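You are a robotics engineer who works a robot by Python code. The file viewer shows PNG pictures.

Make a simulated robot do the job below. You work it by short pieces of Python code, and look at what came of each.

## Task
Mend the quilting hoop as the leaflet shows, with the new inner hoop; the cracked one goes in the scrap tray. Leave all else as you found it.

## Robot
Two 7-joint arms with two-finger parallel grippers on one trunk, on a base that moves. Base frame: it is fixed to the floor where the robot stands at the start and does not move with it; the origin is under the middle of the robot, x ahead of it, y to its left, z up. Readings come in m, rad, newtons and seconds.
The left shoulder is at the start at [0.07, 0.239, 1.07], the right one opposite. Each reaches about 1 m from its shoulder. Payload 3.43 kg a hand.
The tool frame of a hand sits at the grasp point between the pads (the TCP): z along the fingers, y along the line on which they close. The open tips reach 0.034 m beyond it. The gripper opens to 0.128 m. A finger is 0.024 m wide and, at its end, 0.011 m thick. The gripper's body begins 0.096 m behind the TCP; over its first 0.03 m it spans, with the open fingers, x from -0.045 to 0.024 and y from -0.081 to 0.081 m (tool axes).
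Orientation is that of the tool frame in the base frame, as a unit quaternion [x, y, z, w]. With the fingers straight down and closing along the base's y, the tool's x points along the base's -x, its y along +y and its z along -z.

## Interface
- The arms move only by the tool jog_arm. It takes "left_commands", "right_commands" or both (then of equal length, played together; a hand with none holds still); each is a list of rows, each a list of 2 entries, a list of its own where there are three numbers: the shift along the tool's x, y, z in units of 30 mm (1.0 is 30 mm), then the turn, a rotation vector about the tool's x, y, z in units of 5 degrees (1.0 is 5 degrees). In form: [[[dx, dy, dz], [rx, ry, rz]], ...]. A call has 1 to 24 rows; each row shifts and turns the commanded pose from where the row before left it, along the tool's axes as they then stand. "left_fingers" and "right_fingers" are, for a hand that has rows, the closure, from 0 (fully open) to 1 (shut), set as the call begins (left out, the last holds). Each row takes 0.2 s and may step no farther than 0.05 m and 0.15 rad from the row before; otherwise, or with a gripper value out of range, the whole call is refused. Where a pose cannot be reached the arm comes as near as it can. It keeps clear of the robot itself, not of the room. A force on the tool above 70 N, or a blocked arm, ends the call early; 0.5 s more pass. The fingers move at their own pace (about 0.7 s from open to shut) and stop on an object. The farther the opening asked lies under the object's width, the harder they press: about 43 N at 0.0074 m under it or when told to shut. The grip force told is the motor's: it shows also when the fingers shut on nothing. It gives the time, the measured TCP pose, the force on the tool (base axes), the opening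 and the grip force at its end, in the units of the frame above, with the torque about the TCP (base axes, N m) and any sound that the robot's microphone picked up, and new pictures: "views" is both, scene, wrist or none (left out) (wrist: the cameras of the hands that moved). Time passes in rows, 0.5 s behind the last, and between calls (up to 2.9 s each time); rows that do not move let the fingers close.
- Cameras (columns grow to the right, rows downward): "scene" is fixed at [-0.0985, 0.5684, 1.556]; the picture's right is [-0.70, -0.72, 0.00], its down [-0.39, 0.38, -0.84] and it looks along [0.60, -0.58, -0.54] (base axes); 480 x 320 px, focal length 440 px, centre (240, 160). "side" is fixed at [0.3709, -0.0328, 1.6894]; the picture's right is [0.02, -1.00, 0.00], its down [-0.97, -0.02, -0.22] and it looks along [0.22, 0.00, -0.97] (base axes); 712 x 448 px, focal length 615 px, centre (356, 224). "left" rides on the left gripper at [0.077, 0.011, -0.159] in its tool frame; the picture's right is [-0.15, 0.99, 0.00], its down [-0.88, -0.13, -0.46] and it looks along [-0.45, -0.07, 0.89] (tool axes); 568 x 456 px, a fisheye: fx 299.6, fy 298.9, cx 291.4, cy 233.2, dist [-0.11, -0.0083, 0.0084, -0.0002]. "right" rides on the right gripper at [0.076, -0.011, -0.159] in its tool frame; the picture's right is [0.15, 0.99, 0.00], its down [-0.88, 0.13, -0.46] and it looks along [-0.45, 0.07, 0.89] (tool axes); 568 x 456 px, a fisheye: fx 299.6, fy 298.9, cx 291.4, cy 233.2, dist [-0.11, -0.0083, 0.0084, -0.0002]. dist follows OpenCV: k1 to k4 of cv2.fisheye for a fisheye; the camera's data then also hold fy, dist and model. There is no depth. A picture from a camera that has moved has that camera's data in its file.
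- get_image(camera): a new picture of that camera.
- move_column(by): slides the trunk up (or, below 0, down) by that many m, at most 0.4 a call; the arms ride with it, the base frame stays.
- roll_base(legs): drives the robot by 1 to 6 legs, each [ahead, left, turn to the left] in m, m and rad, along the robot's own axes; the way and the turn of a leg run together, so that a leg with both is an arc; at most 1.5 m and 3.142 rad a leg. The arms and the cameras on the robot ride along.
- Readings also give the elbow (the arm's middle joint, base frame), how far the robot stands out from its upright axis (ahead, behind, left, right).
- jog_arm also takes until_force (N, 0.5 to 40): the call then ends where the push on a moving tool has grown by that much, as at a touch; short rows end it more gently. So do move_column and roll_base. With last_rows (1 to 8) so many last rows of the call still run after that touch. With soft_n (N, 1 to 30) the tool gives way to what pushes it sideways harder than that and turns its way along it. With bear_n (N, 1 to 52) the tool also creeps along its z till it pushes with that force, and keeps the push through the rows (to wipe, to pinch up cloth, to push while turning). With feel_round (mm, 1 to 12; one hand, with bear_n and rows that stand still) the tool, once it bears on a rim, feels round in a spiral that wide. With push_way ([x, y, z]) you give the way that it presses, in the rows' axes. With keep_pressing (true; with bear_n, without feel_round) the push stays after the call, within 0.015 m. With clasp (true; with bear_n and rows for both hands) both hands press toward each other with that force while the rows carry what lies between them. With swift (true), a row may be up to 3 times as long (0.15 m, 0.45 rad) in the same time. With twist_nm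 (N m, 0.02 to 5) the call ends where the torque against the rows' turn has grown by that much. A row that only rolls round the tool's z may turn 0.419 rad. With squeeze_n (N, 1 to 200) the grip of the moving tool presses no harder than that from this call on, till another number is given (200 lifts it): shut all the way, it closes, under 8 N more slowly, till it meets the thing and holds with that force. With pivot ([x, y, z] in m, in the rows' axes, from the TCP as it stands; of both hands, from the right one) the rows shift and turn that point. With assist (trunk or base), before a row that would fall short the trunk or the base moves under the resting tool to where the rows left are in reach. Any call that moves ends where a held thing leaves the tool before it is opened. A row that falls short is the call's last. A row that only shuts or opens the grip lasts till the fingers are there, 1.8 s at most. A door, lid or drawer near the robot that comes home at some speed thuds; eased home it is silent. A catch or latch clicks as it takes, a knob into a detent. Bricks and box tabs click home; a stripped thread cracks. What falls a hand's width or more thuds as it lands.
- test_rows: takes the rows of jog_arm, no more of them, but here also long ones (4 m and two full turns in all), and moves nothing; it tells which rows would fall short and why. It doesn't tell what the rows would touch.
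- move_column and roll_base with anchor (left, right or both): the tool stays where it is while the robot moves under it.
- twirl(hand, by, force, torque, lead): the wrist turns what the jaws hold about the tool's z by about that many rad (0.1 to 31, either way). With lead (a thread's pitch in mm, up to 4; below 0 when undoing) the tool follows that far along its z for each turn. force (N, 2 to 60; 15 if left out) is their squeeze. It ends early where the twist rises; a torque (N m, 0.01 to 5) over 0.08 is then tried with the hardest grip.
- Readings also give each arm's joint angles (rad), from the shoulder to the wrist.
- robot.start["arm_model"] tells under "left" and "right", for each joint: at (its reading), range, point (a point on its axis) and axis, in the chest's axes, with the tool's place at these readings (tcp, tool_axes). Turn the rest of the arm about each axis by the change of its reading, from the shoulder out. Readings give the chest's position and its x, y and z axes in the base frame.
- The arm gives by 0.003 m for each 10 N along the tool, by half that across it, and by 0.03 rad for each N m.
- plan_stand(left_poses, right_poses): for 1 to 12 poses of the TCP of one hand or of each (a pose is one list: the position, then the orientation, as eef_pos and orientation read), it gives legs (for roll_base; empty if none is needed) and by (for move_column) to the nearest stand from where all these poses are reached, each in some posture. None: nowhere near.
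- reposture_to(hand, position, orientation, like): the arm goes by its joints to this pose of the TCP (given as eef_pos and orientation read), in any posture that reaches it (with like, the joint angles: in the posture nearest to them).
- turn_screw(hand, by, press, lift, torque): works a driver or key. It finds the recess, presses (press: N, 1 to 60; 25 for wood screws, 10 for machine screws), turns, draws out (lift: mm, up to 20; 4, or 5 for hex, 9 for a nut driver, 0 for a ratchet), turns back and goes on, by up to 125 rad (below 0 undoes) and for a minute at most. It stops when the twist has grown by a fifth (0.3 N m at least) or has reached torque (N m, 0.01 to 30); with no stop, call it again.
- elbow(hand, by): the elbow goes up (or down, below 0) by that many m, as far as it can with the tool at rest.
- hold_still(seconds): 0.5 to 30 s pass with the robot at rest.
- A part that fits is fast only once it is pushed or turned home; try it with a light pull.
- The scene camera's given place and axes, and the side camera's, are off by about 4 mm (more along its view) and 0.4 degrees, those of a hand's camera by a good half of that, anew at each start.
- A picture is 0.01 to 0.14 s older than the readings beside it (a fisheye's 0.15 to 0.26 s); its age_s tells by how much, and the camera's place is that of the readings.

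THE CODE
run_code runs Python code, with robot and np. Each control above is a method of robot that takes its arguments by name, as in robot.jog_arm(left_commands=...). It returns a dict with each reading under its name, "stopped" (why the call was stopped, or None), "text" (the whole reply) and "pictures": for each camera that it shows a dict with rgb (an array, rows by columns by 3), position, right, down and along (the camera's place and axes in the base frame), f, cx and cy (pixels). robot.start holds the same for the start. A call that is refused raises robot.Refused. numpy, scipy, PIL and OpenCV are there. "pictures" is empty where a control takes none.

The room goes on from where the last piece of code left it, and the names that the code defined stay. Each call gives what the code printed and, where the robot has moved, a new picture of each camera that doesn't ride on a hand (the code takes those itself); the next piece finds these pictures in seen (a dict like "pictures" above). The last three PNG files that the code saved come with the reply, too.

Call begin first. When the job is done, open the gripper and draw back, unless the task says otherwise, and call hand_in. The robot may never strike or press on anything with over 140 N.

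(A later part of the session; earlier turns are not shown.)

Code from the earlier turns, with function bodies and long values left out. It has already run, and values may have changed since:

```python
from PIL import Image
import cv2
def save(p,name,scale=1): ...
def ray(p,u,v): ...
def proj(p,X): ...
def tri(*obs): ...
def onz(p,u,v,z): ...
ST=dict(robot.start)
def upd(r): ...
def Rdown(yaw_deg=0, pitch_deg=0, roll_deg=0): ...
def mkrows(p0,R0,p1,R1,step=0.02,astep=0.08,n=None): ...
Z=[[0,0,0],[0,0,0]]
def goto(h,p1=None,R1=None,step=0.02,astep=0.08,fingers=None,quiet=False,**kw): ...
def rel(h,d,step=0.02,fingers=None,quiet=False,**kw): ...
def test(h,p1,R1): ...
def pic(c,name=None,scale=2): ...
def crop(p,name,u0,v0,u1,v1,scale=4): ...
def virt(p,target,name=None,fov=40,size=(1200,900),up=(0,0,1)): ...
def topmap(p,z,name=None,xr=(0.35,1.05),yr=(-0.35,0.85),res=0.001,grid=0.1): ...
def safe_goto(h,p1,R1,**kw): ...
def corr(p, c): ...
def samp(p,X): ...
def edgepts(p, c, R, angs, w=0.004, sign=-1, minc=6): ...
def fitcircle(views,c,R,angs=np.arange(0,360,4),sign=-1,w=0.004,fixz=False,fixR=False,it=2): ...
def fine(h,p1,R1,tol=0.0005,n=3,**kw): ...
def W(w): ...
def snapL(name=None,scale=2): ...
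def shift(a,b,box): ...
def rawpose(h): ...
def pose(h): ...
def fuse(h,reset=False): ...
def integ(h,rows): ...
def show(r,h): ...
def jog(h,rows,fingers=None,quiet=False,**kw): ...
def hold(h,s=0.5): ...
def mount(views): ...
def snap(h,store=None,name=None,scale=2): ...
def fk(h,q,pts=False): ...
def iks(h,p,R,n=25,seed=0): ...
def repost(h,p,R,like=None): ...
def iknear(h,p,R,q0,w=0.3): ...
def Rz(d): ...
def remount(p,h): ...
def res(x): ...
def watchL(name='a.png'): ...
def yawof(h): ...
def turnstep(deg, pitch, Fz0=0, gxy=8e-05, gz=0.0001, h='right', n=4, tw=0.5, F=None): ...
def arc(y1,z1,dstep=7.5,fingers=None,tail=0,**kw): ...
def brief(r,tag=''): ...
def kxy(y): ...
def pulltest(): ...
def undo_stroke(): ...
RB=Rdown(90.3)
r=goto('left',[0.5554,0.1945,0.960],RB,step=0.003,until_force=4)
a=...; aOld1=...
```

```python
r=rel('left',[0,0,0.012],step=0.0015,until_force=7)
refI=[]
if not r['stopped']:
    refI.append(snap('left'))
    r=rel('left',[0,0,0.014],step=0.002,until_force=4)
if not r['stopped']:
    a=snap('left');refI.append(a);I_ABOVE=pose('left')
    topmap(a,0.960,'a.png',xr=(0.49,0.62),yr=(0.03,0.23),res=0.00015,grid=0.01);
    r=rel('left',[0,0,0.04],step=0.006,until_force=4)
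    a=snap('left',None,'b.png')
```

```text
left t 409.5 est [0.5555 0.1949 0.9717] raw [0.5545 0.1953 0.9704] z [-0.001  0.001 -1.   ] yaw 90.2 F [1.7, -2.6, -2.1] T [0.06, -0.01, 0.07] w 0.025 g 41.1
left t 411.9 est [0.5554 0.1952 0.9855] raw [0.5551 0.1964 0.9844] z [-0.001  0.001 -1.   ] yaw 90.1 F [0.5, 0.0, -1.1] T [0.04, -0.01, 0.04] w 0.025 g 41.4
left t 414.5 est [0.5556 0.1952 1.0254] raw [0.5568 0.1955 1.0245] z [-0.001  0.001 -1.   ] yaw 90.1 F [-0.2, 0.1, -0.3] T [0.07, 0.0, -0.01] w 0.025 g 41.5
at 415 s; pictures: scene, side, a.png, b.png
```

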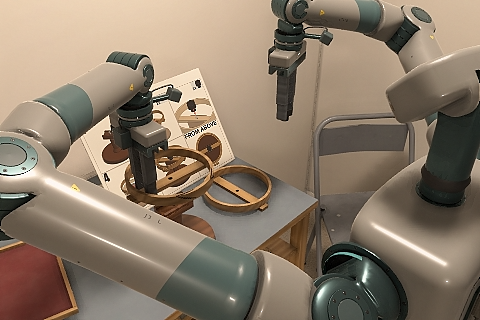

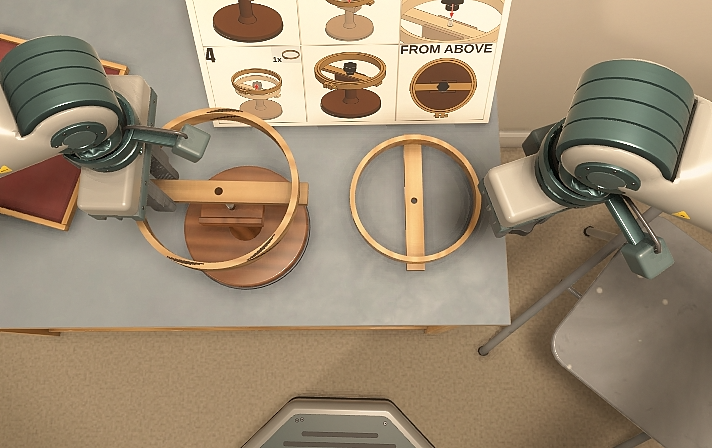

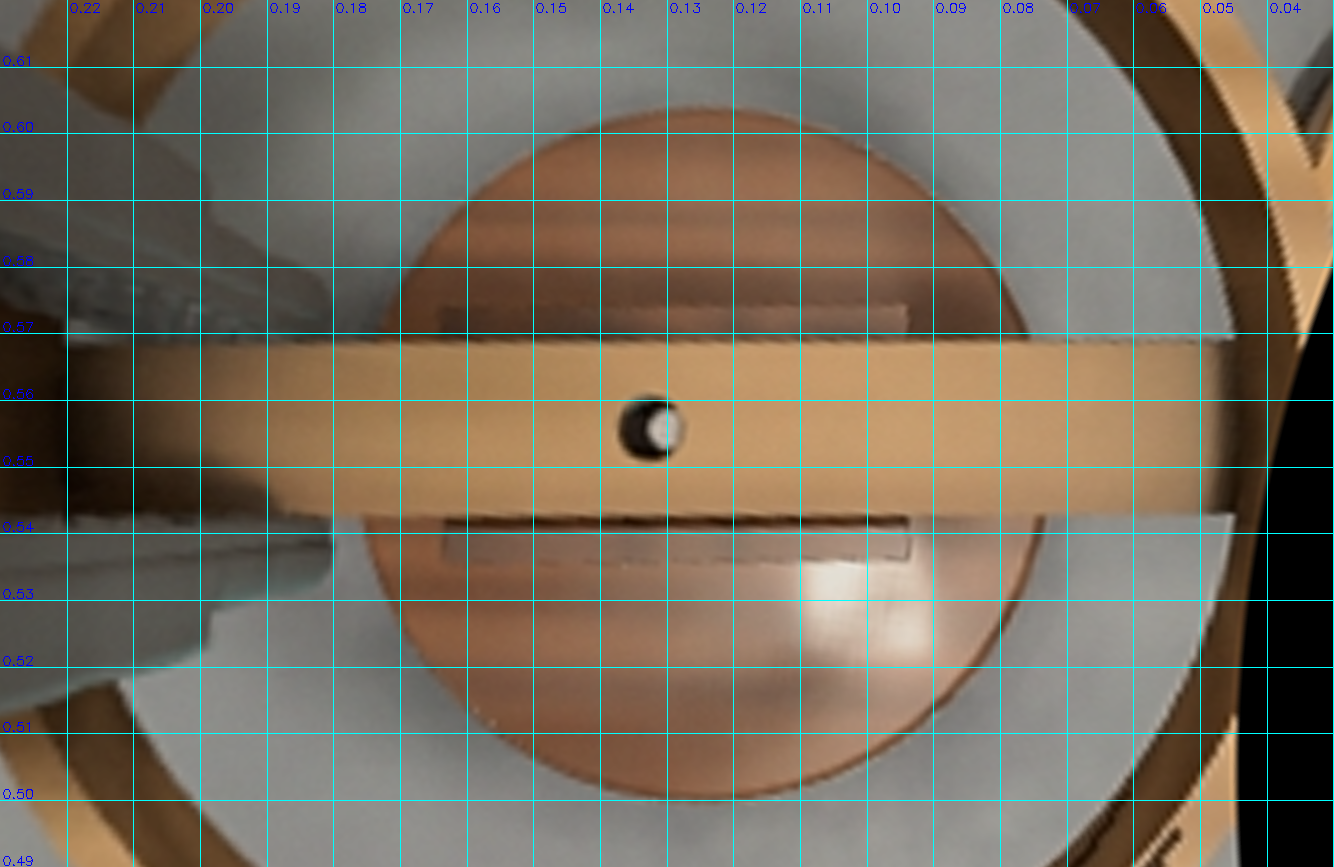

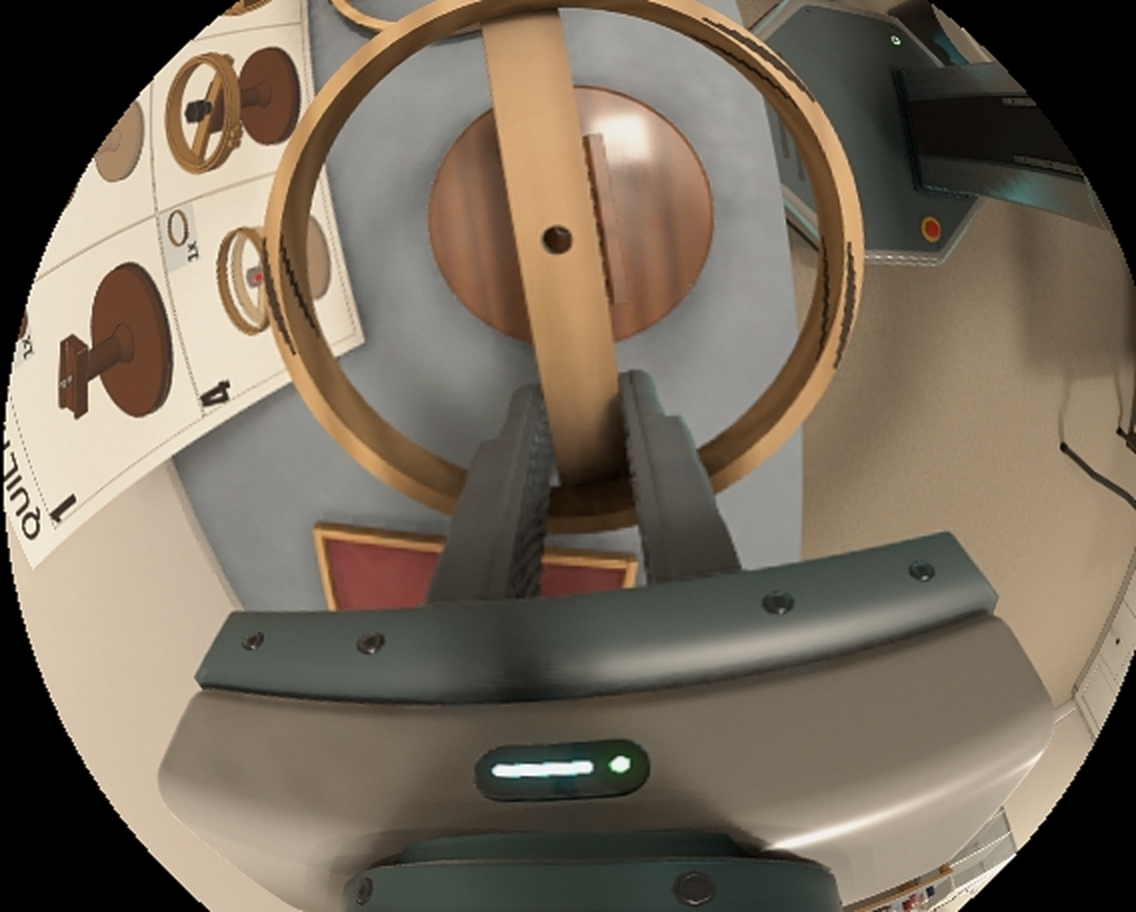

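```python
RT=Rdown(149);TC=np.array([0.706,0.494,0]);PT_=TC-0.062*RT.apply([1,0,0])
safe_goto('left',[0.58,0.50,1.02],Rdown(120),step=0.015,astep=0.05)
safe_goto('left',[PT_[0],PT_[1],0.90],RT,step=0.012,astep=0.05)
print(ST['left_joint angles'],ST['left_elbow'])
a=snap('left',None,'b.png')
im=topmap(a,0.812,None,xr=(0.5,0.92),yr=(0.28,0.72),res=0.0005,grid=0.05)
cv2.circle(im,(int((0.72-TC[1])/0.0005),int((0.92-TC[0])/0.0005)),int(0.105/0.0005),(255,0,0),1);Image.fromarray(im).save('a.png')
```

```text
left t 420.5 est [0.5795 0.4993 1.0188] raw [0.5789 0.4985 1.0173] z [ 0.001  0.001 -1.   ] yaw 120.0 F [0.1, -0.3, -0.8] T [0.04, 0.03, 0.01] w 0.025 g 41.6
left t 423.5 est [0.6524 0.5263 0.9001] raw [0.6517 0.5269 0.9002] z [-0. -0. -1.] yaw 149.0 F [0.1, 0.5, -1.0] T [0.03, 0.04, -0.04] w 0.025 g 41.6
[2.019, 0.976, -2.126, 1.309, -1.286, 1.466, -0.295] [0.3132, 0.5791, 1.1621]
at 424 s; pictures: scene, side, b.png, a.png
```

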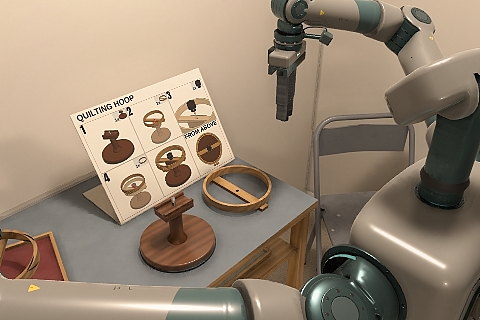

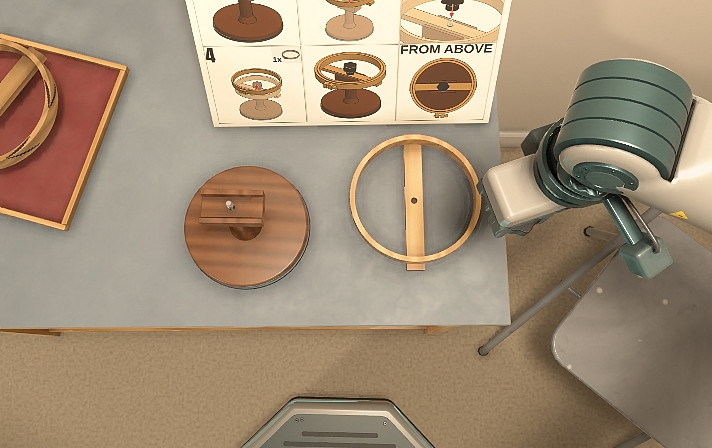

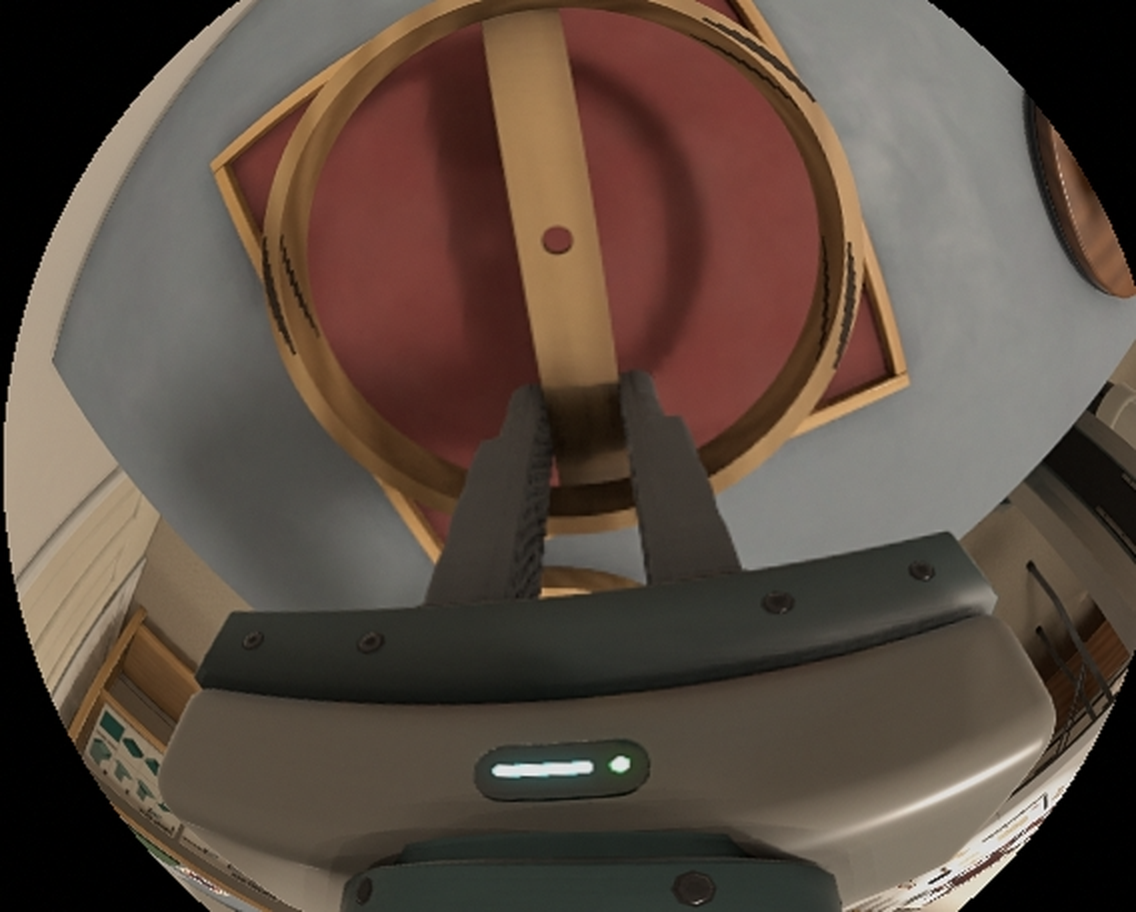

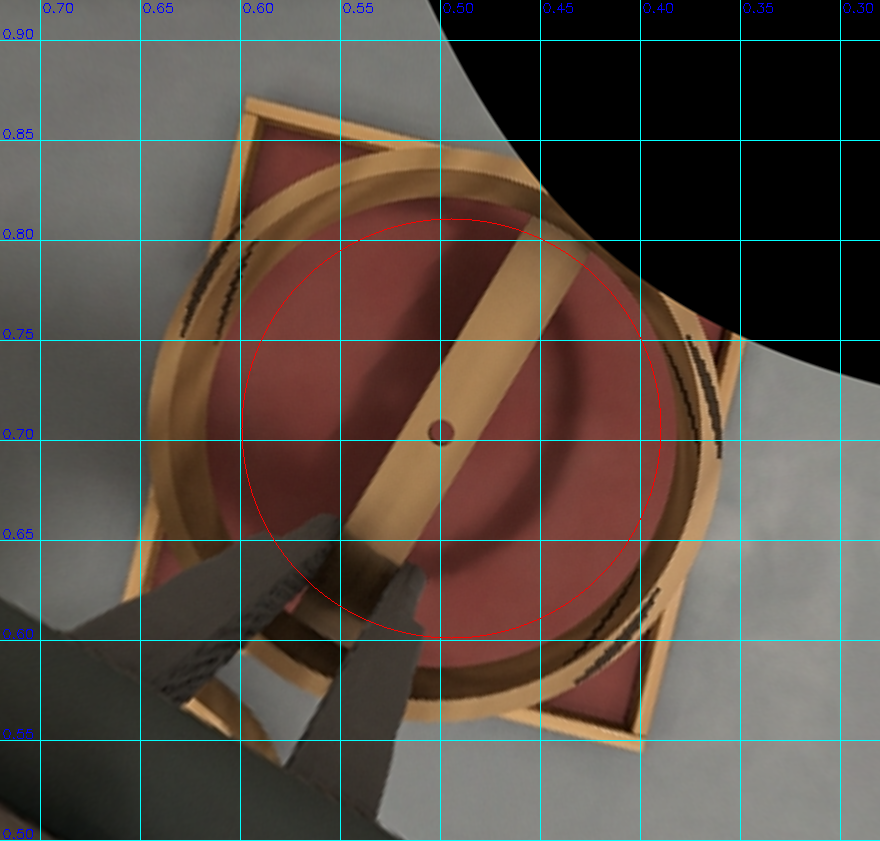

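```python
r=goto('left',[PT_[0],PT_[1],0.852],RT,step=0.006,until_force=4)
if not r['stopped']: r=goto('left',[PT_[0],PT_[1],0.835],RT,step=0.001,until_force=2.5)
hold('left',1)
```

```text
left t 426.4 est [0.6526 0.5262 0.852 ] raw [0.6521 0.5268 0.852 ] z [ 0. -0. -1.] yaw 149.0 F [0.4, 0.0, -1.0] T [0.03, 0.06, 0.0] w 0.025 g 41.5
left t 430.1 est [0.6551 0.5265 0.8405] raw [0.6552 0.5265 0.8406] z [-0. -0. -1.] yaw 149.0 F [-0.2, -1.8, -0.5] T [0.01, 0.06, -0.01] w 0.025 g 41.6
   > stopped in row 16 (left hand): the force on the tool changed by as much as was asked; the commanded pose now lies on the row's line, as far along as the tool got
left t 431.1 est [0.6551 0.5265 0.8405] raw [0.6553 0.5265 0.8407] z [-0. -0. -1.] yaw 149.0 F [0.4, -0.9, -0.3] T [0.0, 0.05, 0.02] w 0.025 g 41.8
at 431 s; pictures: scene, side
```

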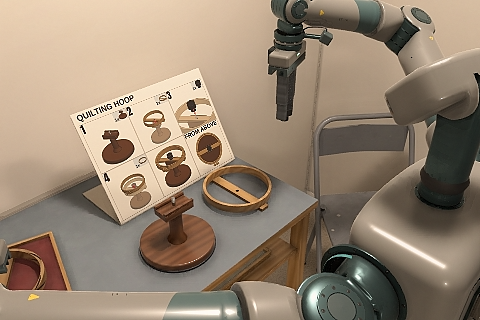

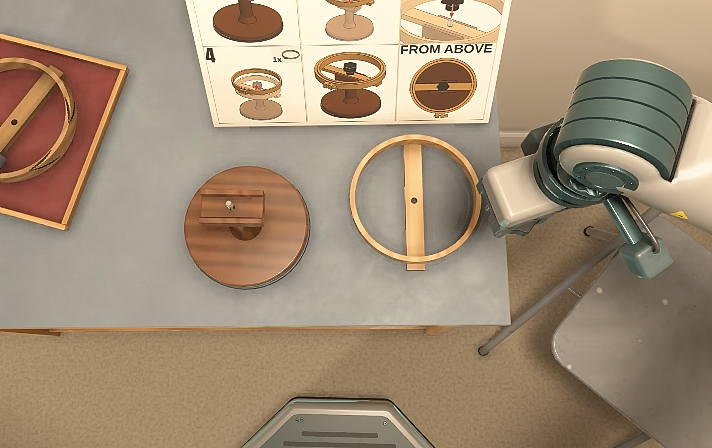

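```python
jog('left',[Z]*4,fingers=W(0.04))
rel('left',[0,0,0.05],step=0.006,until_force=4,quiet=True)
safe_goto('left',[0.64,0.52,1.02],RT)
a=snap('left',None,'b.png')
```

```text
left t 432.3 est [0.6554 0.5261 0.8409] raw [0.6557 0.5257 0.8413] z [-0.001 -0.001 -1.   ] yaw 148.9 F [-0.9, 0.5, -0.2] T [0.04, -0.02, 0.01] w 0.0402 g 0.1
left t 436.8 est [0.6396 0.5211 1.0198] raw [0.6387 0.5235 1.0194] z [-0. -0. -1.] yaw 149.0 F [0.1, 0.2, -0.6] T [-0.04, -0.02, -0.02] w 0.0402 g 0.0
at 437 s; pictures: scene, side, b.png
```

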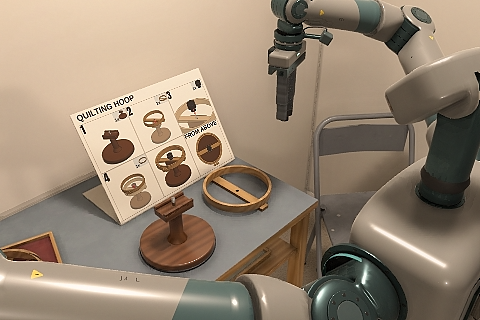

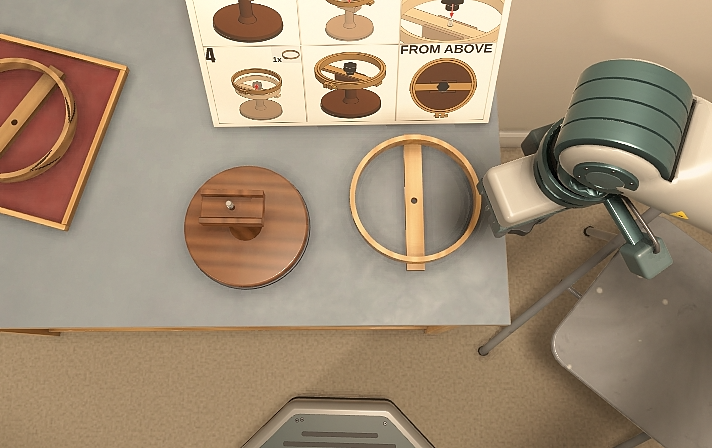

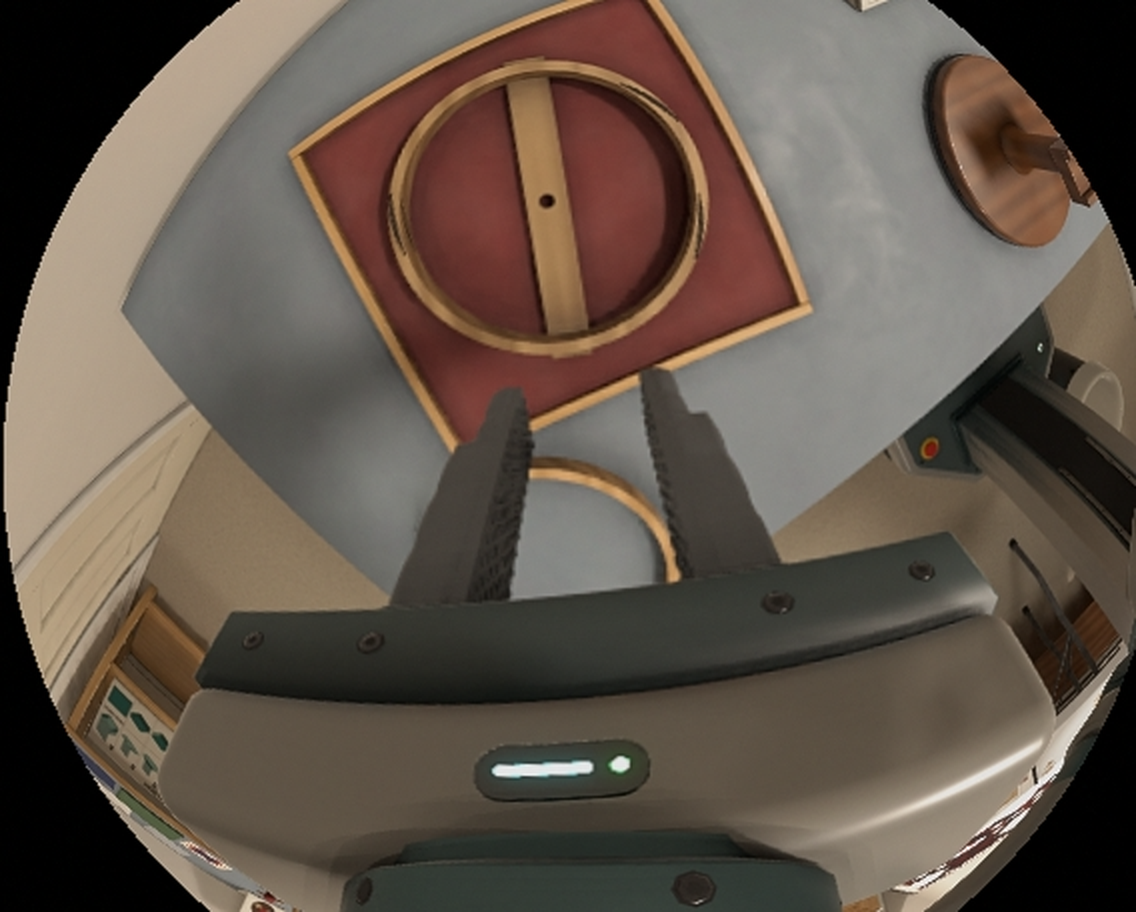

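```python
safe_goto('right',[0.48,-0.42,1.09],Rdown(0),quiet=True)
safe_goto('left',[0.54,0.25,1.06],Rdown(160),step=0.025,quiet=True)
safe_goto('left',[0.538,-0.112,1.04],Rdown(181),step=0.025)
safe_goto('left',[0.538,-0.112,0.885],Rdown(181),step=0.015)
print(ST['left_joint angles'],ST['left_elbow'])
a=snap('left',None,'b.png')
print(fitcircle([a],[0.6004,-0.1119,0.832],0.095,angs=np.r_[-140:140:3],w=0.004,fixz=True,it=3))
topmap(a,0.810,'a.png',xr=(0.5,0.71),yr=(-0.17,-0.05),res=0.0002,grid=0.01);
```

```text
left t 448.0 est [ 0.5392 -0.1133  1.0399] raw [ 0.5402 -0.1143  1.0398] z [ 0.  0. -1.] yaw -179.0 F [-0.1, -0.4, -0.5] T [-0.01, 0.0, -0.02] w 0.0402 g 0.1
left t 450.7 est [ 0.5378 -0.1125  0.8843] raw [ 0.5375 -0.1131  0.8833] z [ 0.  0. -1.] yaw -179.0 F [1.5, -0.7, 0.3] T [0.02, -0.03, -0.02] w 0.0402 g 0.0
[2.084, -0.056, -2.072, 1.604, -1.012, 1.093, 1.403] [0.449, 0.187, 1.2583]
(array([ 0.5597, -0.0603,  0.832 ,  0.0947]), 81, 0.21)
at 451 s; pictures: scene, side, b.png, a.png
```

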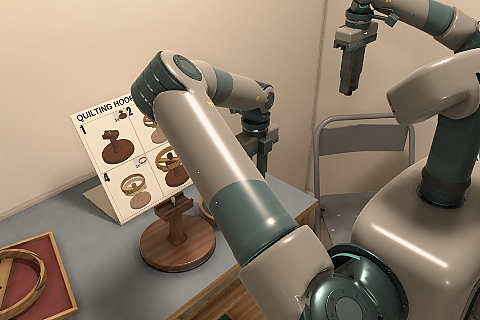

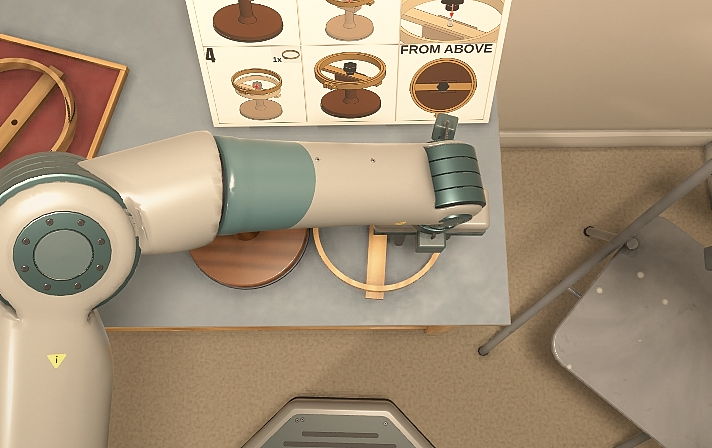

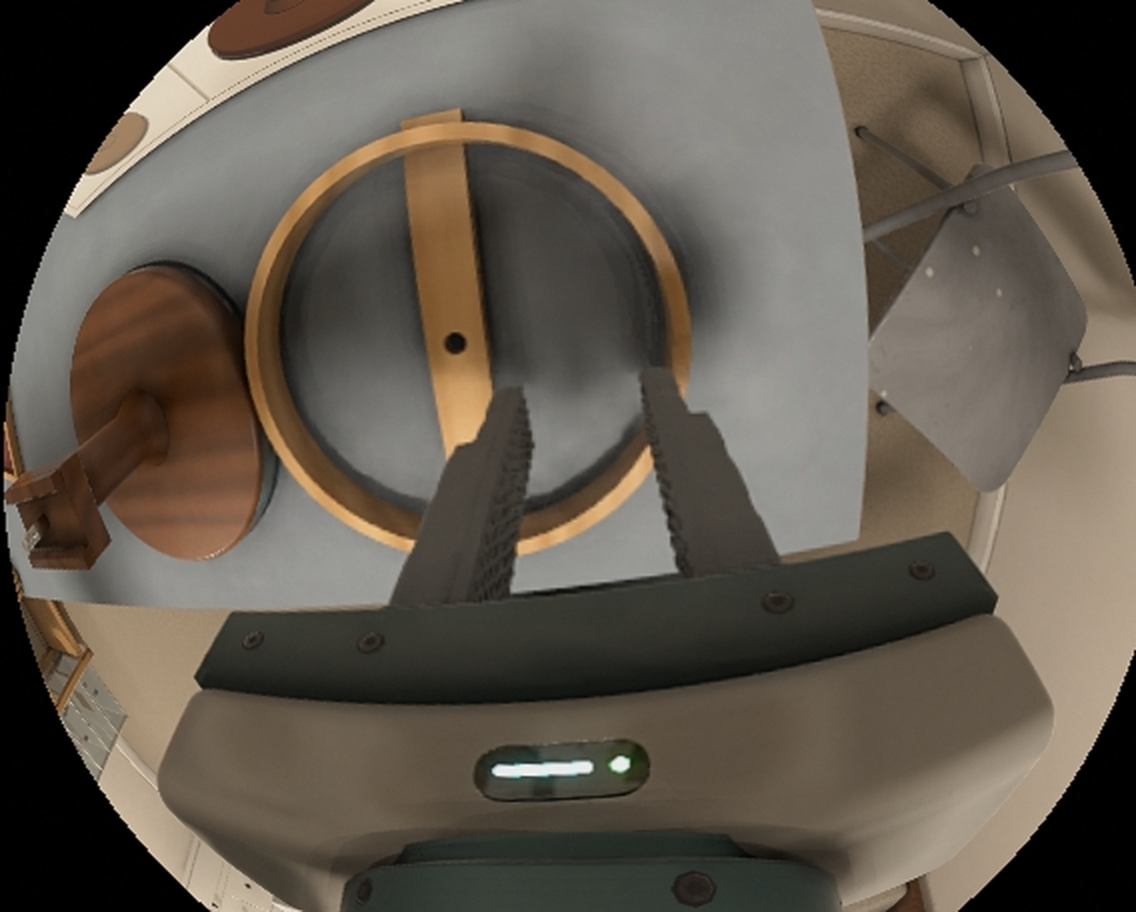

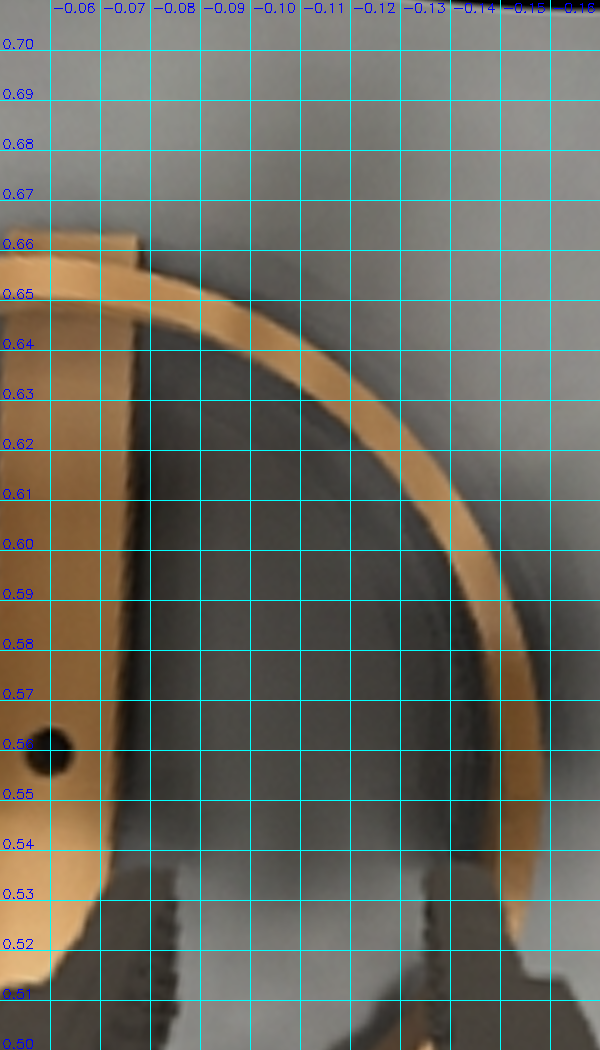

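```python
print(ST['right_gripper_width'],ST['right_gripper_force'],ST['right_eef_pos'],ST['right_elbow'],ST['robot x, y, heading'])
safe_goto('left',[0.52,-0.06,1.04],Rdown(177),step=0.015)
a=snap('left',None,'b.png');aN=a
b=snap('right',None,'c.png')
print(fitcircle([a],[0.5597,-0.0603,0.832],0.095,w=0.004,fixz=True,it=3))
topmap(a,0.810,'a.png',xr=(0.40,0.80),yr=(-0.27,0.30),res=0.0005,grid=0.05);
```

```text
0.0352 23.5 [0.481, -0.4223, 1.089] [0.2351, -0.6142, 1.1935] [0.0006, 0.0004, -0.002]
left t 454.1 est [ 0.5197 -0.0593  1.0402] raw [ 0.5191 -0.0582  1.0404] z [ 0.001 -0.    -1.   ] yaw 177.0 F [0.3, -0.4, -0.7] T [-0.03, -0.01, 0.01] w 0.0402 g 0.0
(array([ 0.5586, -0.0609,  0.832 ,  0.0949]), 90, 0.2)
at 455 s; pictures: scene, side, b.png, c.png, a.png
```

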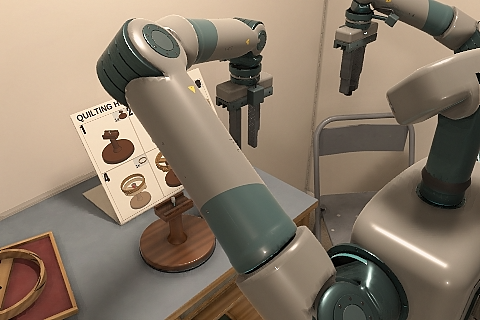

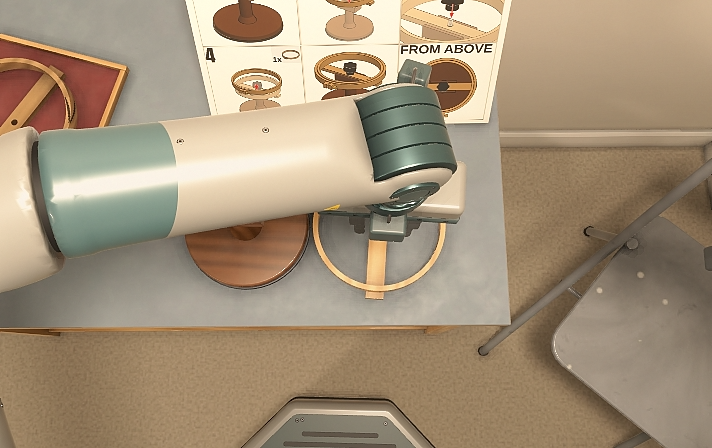

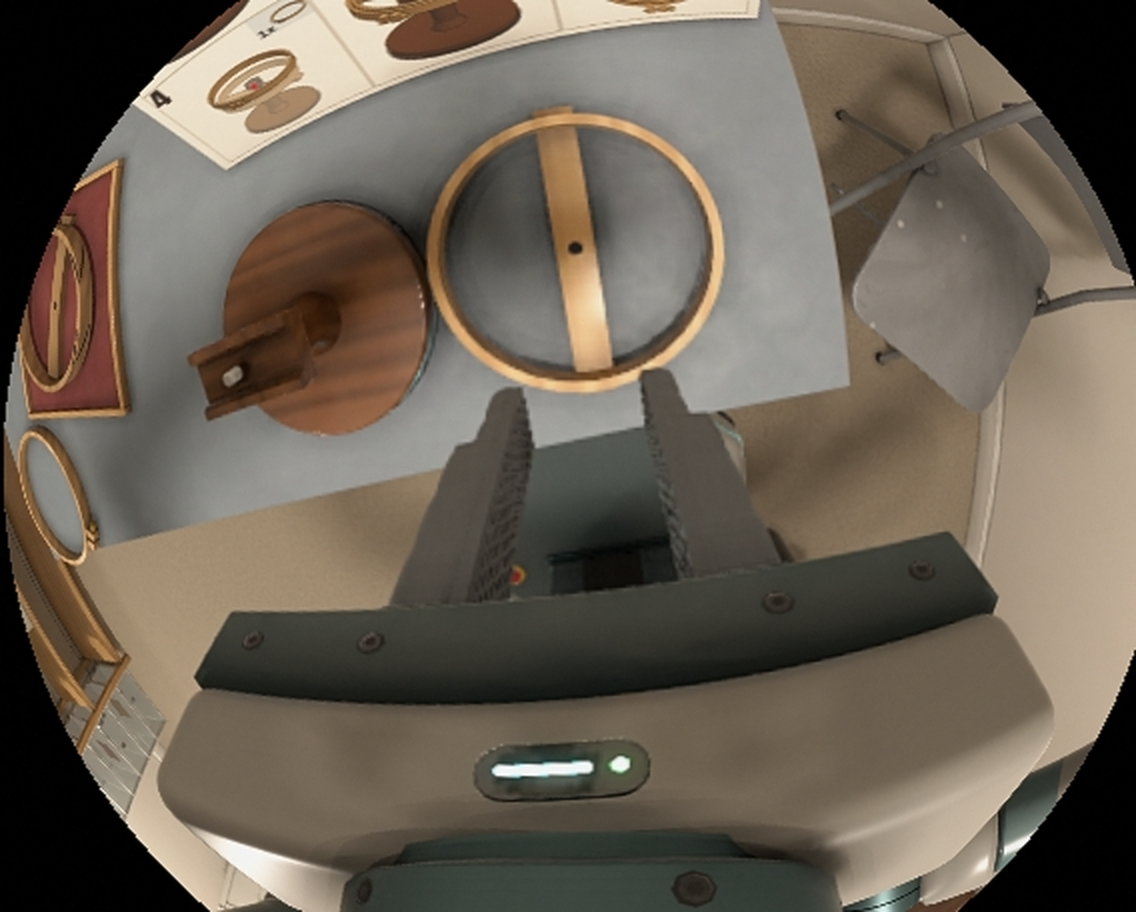

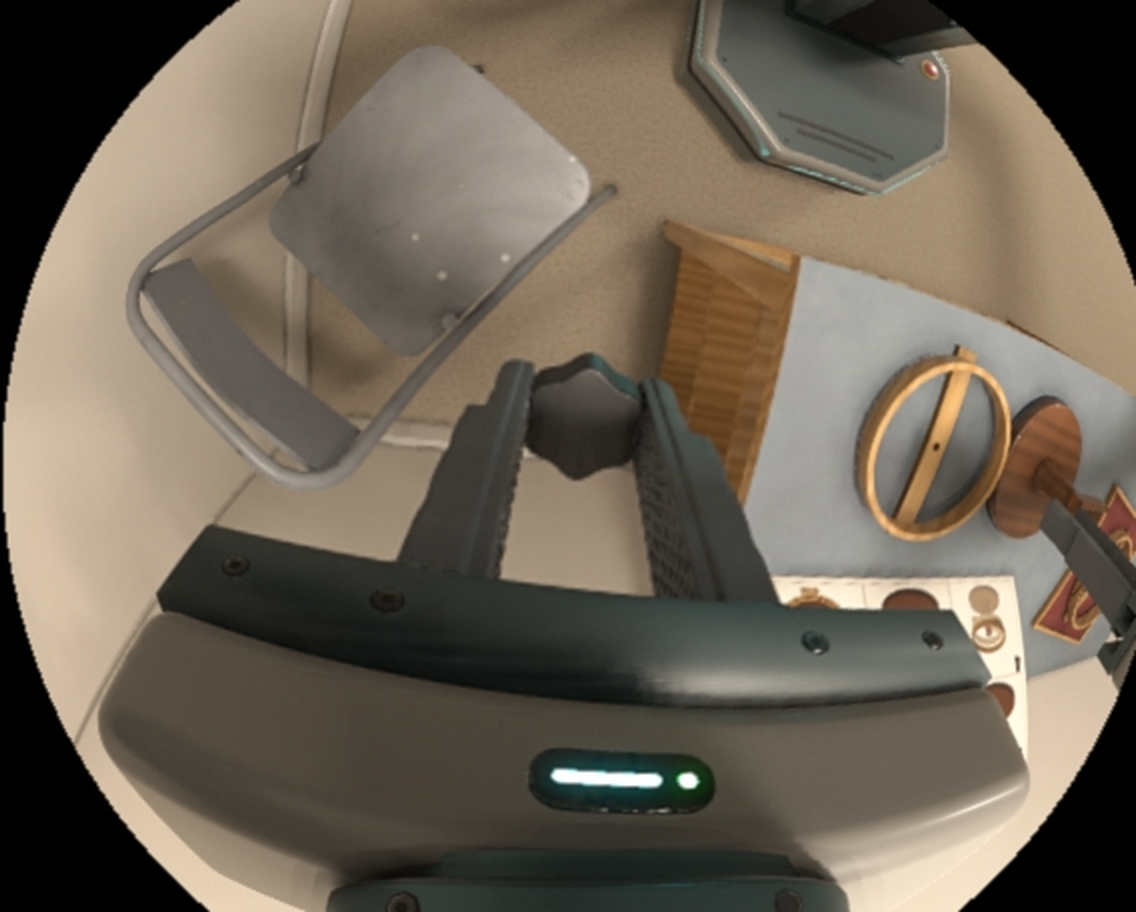

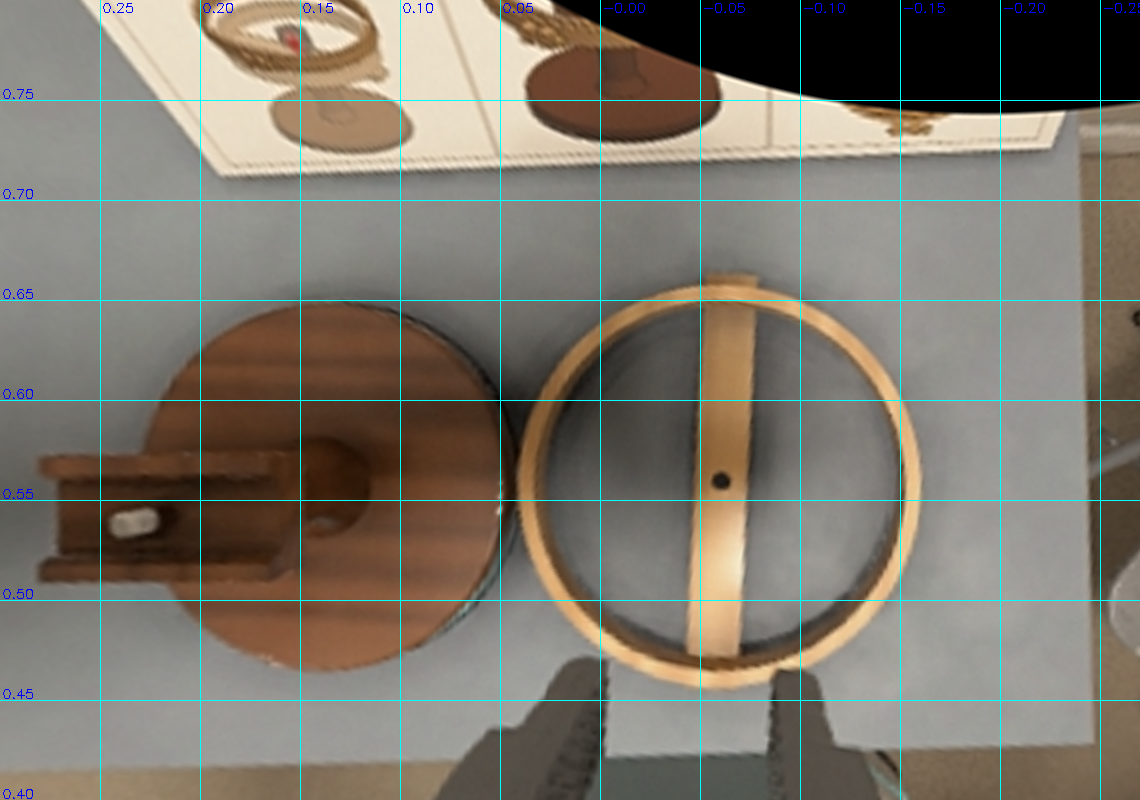

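```python
RN=Rdown(177.3)
safe_goto('left',[0.4966,-0.0576,0.875],RN,step=0.012)
a=snap('left',None,'b.png')
print(fitcircle([a],[0.559,-0.0606,0.832],0.095,angs=np.r_[-140:140:3],w=0.004,fixz=True,it=3))
def toolmap(p,ztool,name=None,xr=(-0.03,0.16),yr=(-0.05,0.05),res=0.00015,grid=0.01):
    # plane z=ztool in the tool frame; picture right = tool +x, down = tool +y
    xs=np.arange(xr[0],xr[1],res);ys=np.arange(yr[0],yr[1],res);XX,YY=np.meshgrid(xs,ys)
    P=p['tcp']+p['R'].apply(np.stack([XX.ravel(),YY.ravel(),np.full(XX.size,ztool)],1))
    m=(proj(p,P)).reshape(*XX.shape,2).astype(np.float32)
    im=cv2.remap(p['rgb'],m[...,0],m[...,1],cv2.INTER_CUBIC).copy()
    if grid:
        for x in np.arange(xr[0],xr[1],grid):
            u=int(round((x-xr[0])/res));cv2.line(im,(u,0),(u,im.shape[0]),(0,255,255),1);cv2.putText(im,'%.2f'%x,(u+2,12),0,0.4,(0,0,255),1)
        for y in np.arange(yr[0],yr[1],grid):
            v=int(round((y-yr[0])/res));cv2.line(im,(0,v),(im.shape[1],v),(0,255,255),1);cv2.putText(im,'%.2f'%y,(2,v-2),0,0.4,(0,0,255),1)
    if name: Image.fromarray(im).save(name)
    return im
toolmap(a,a['tcp'][2]-0.810,'a.png');toolmap(aOld1,0.026,'c.png');
```

```text
left t 458.4 est [ 0.4965 -0.0581  0.8754] raw [ 0.4964 -0.0591  0.876 ] z [ 0.  0. -1.] yaw 177.3 F [-0.4, 0.6, 0.3] T [0.03, -0.01, 0.01] w 0.0402 g 0.1
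(array([ 0.5591, -0.0594,  0.832 ,  0.0954]), 94, 0.1)
at 459 s; pictures: scene, side, b.png, a.png, c.png
```

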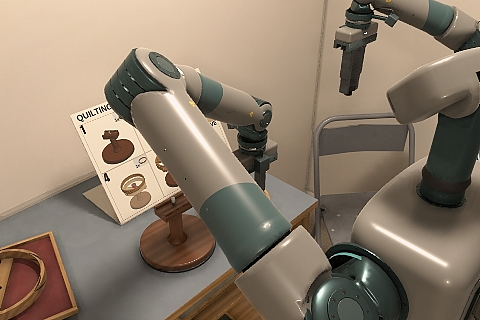

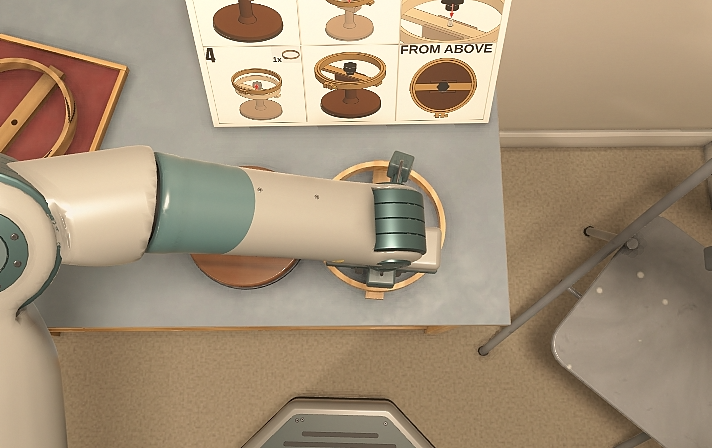

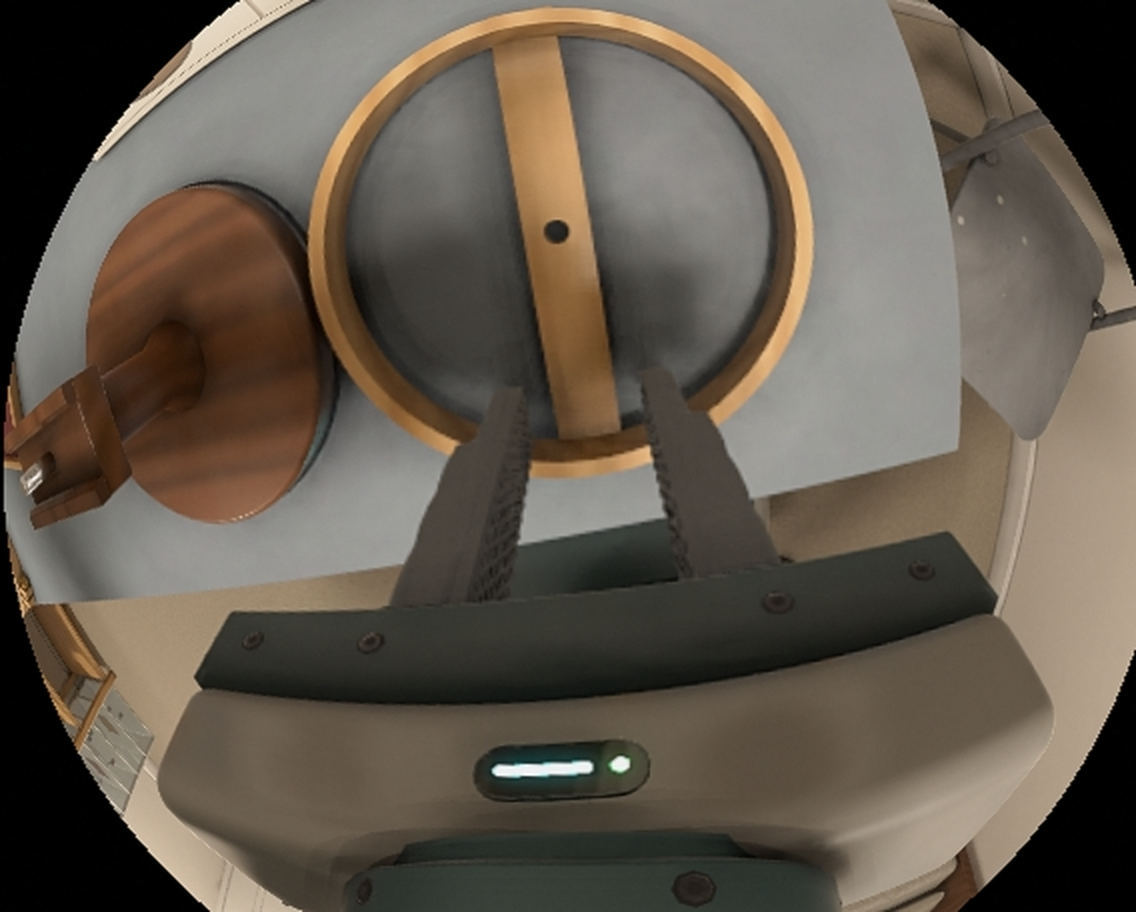

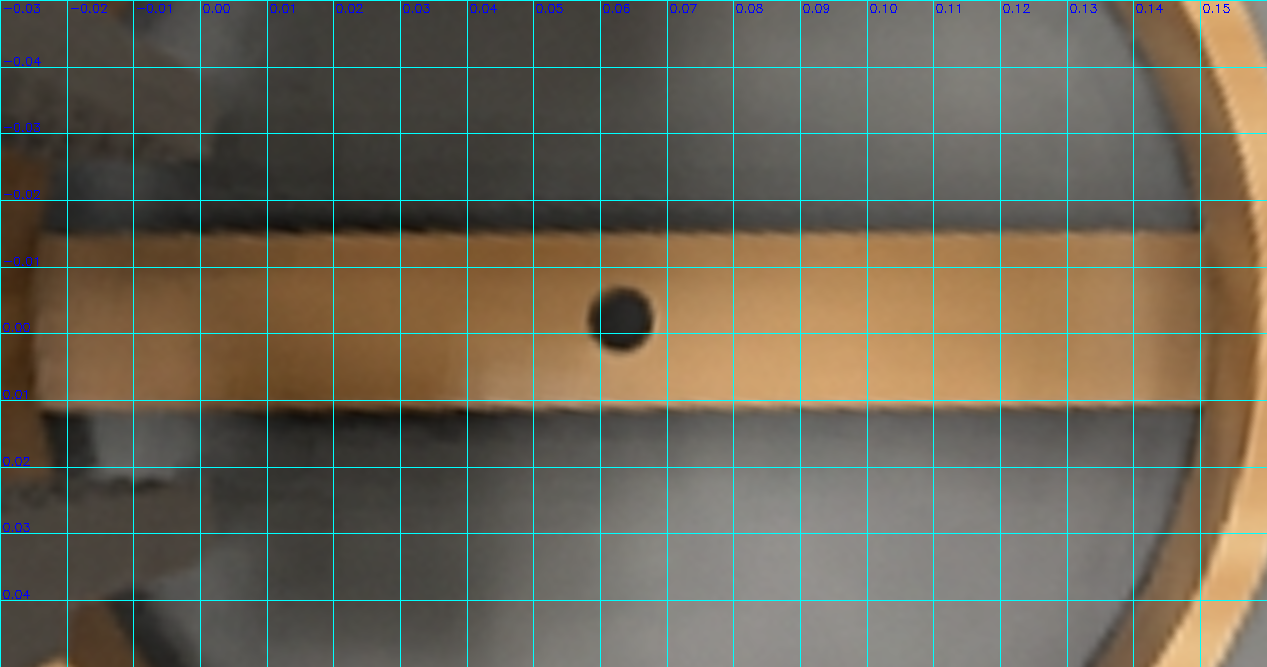

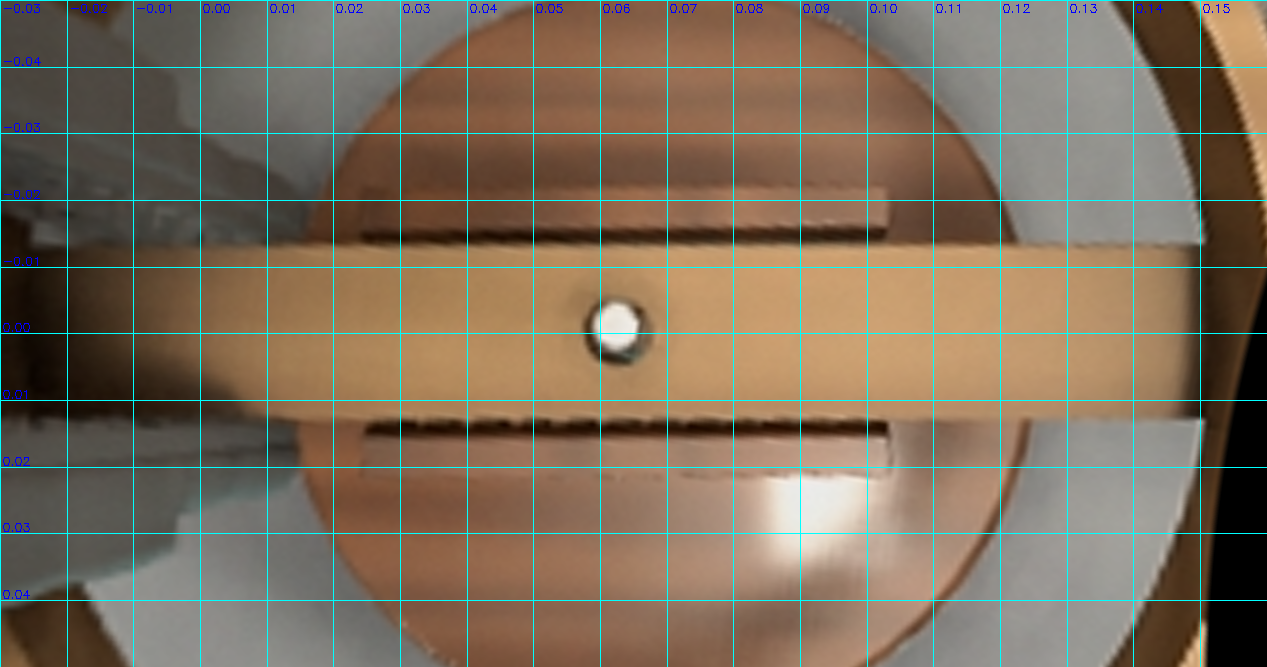

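```python
p,R=pose('left');p1=p+R.apply([0.0003,-0.0017,0])
goto('left',[p1[0],p1[1],0.870],RN,quiet=True)
r=goto('left',[p1[0],p1[1],0.8362],RN,step=0.0025,until_force=4)
a=snap('left');toolmap(a,0.026,'a.png')
if not r['stopped']:
    jog('left',[Z]*2,fingers=W(0.031),quiet=True)
    jog('left',[Z]*6,fingers=1.0,squeeze_n=10)
    jog('left',[Z]*5,fingers=1.0,squeeze_n=200)
    G_NEW=pose('left')
    a=snap('left',None,'b.png');aNew1=a
    toolmap(a,0.026,'c.png')
```

```text
left t 462.7 est [ 0.497  -0.0565  0.8362] raw [ 0.4973 -0.0566  0.8362] z [ 0.  0. -1.] yaw 177.3 F [0.5, -0.2, 0.3] T [-0.01, -0.02, 0.01] w 0.0402 g 0.0
left t 465.7 est [ 0.497  -0.0565  0.8362] raw [ 0.4971 -0.0566  0.8366] z [-0.     0.001 -1.   ] yaw 177.3 F [-1.3, 0.2, 0.2] T [0.03, -0.06, 0.02] w 0.0257 g 11.7
left t 466.8 est [ 0.497  -0.0565  0.8362] raw [ 0.4974 -0.0568  0.8366] z [-0.     0.001 -1.   ] yaw 177.3 F [0.0, 0.5, -0.8] T [-0.04, -0.03, 0.04] w 0.0251 g 41.9
at 467 s; pictures: scene, side, a.png, b.png, c.png
```

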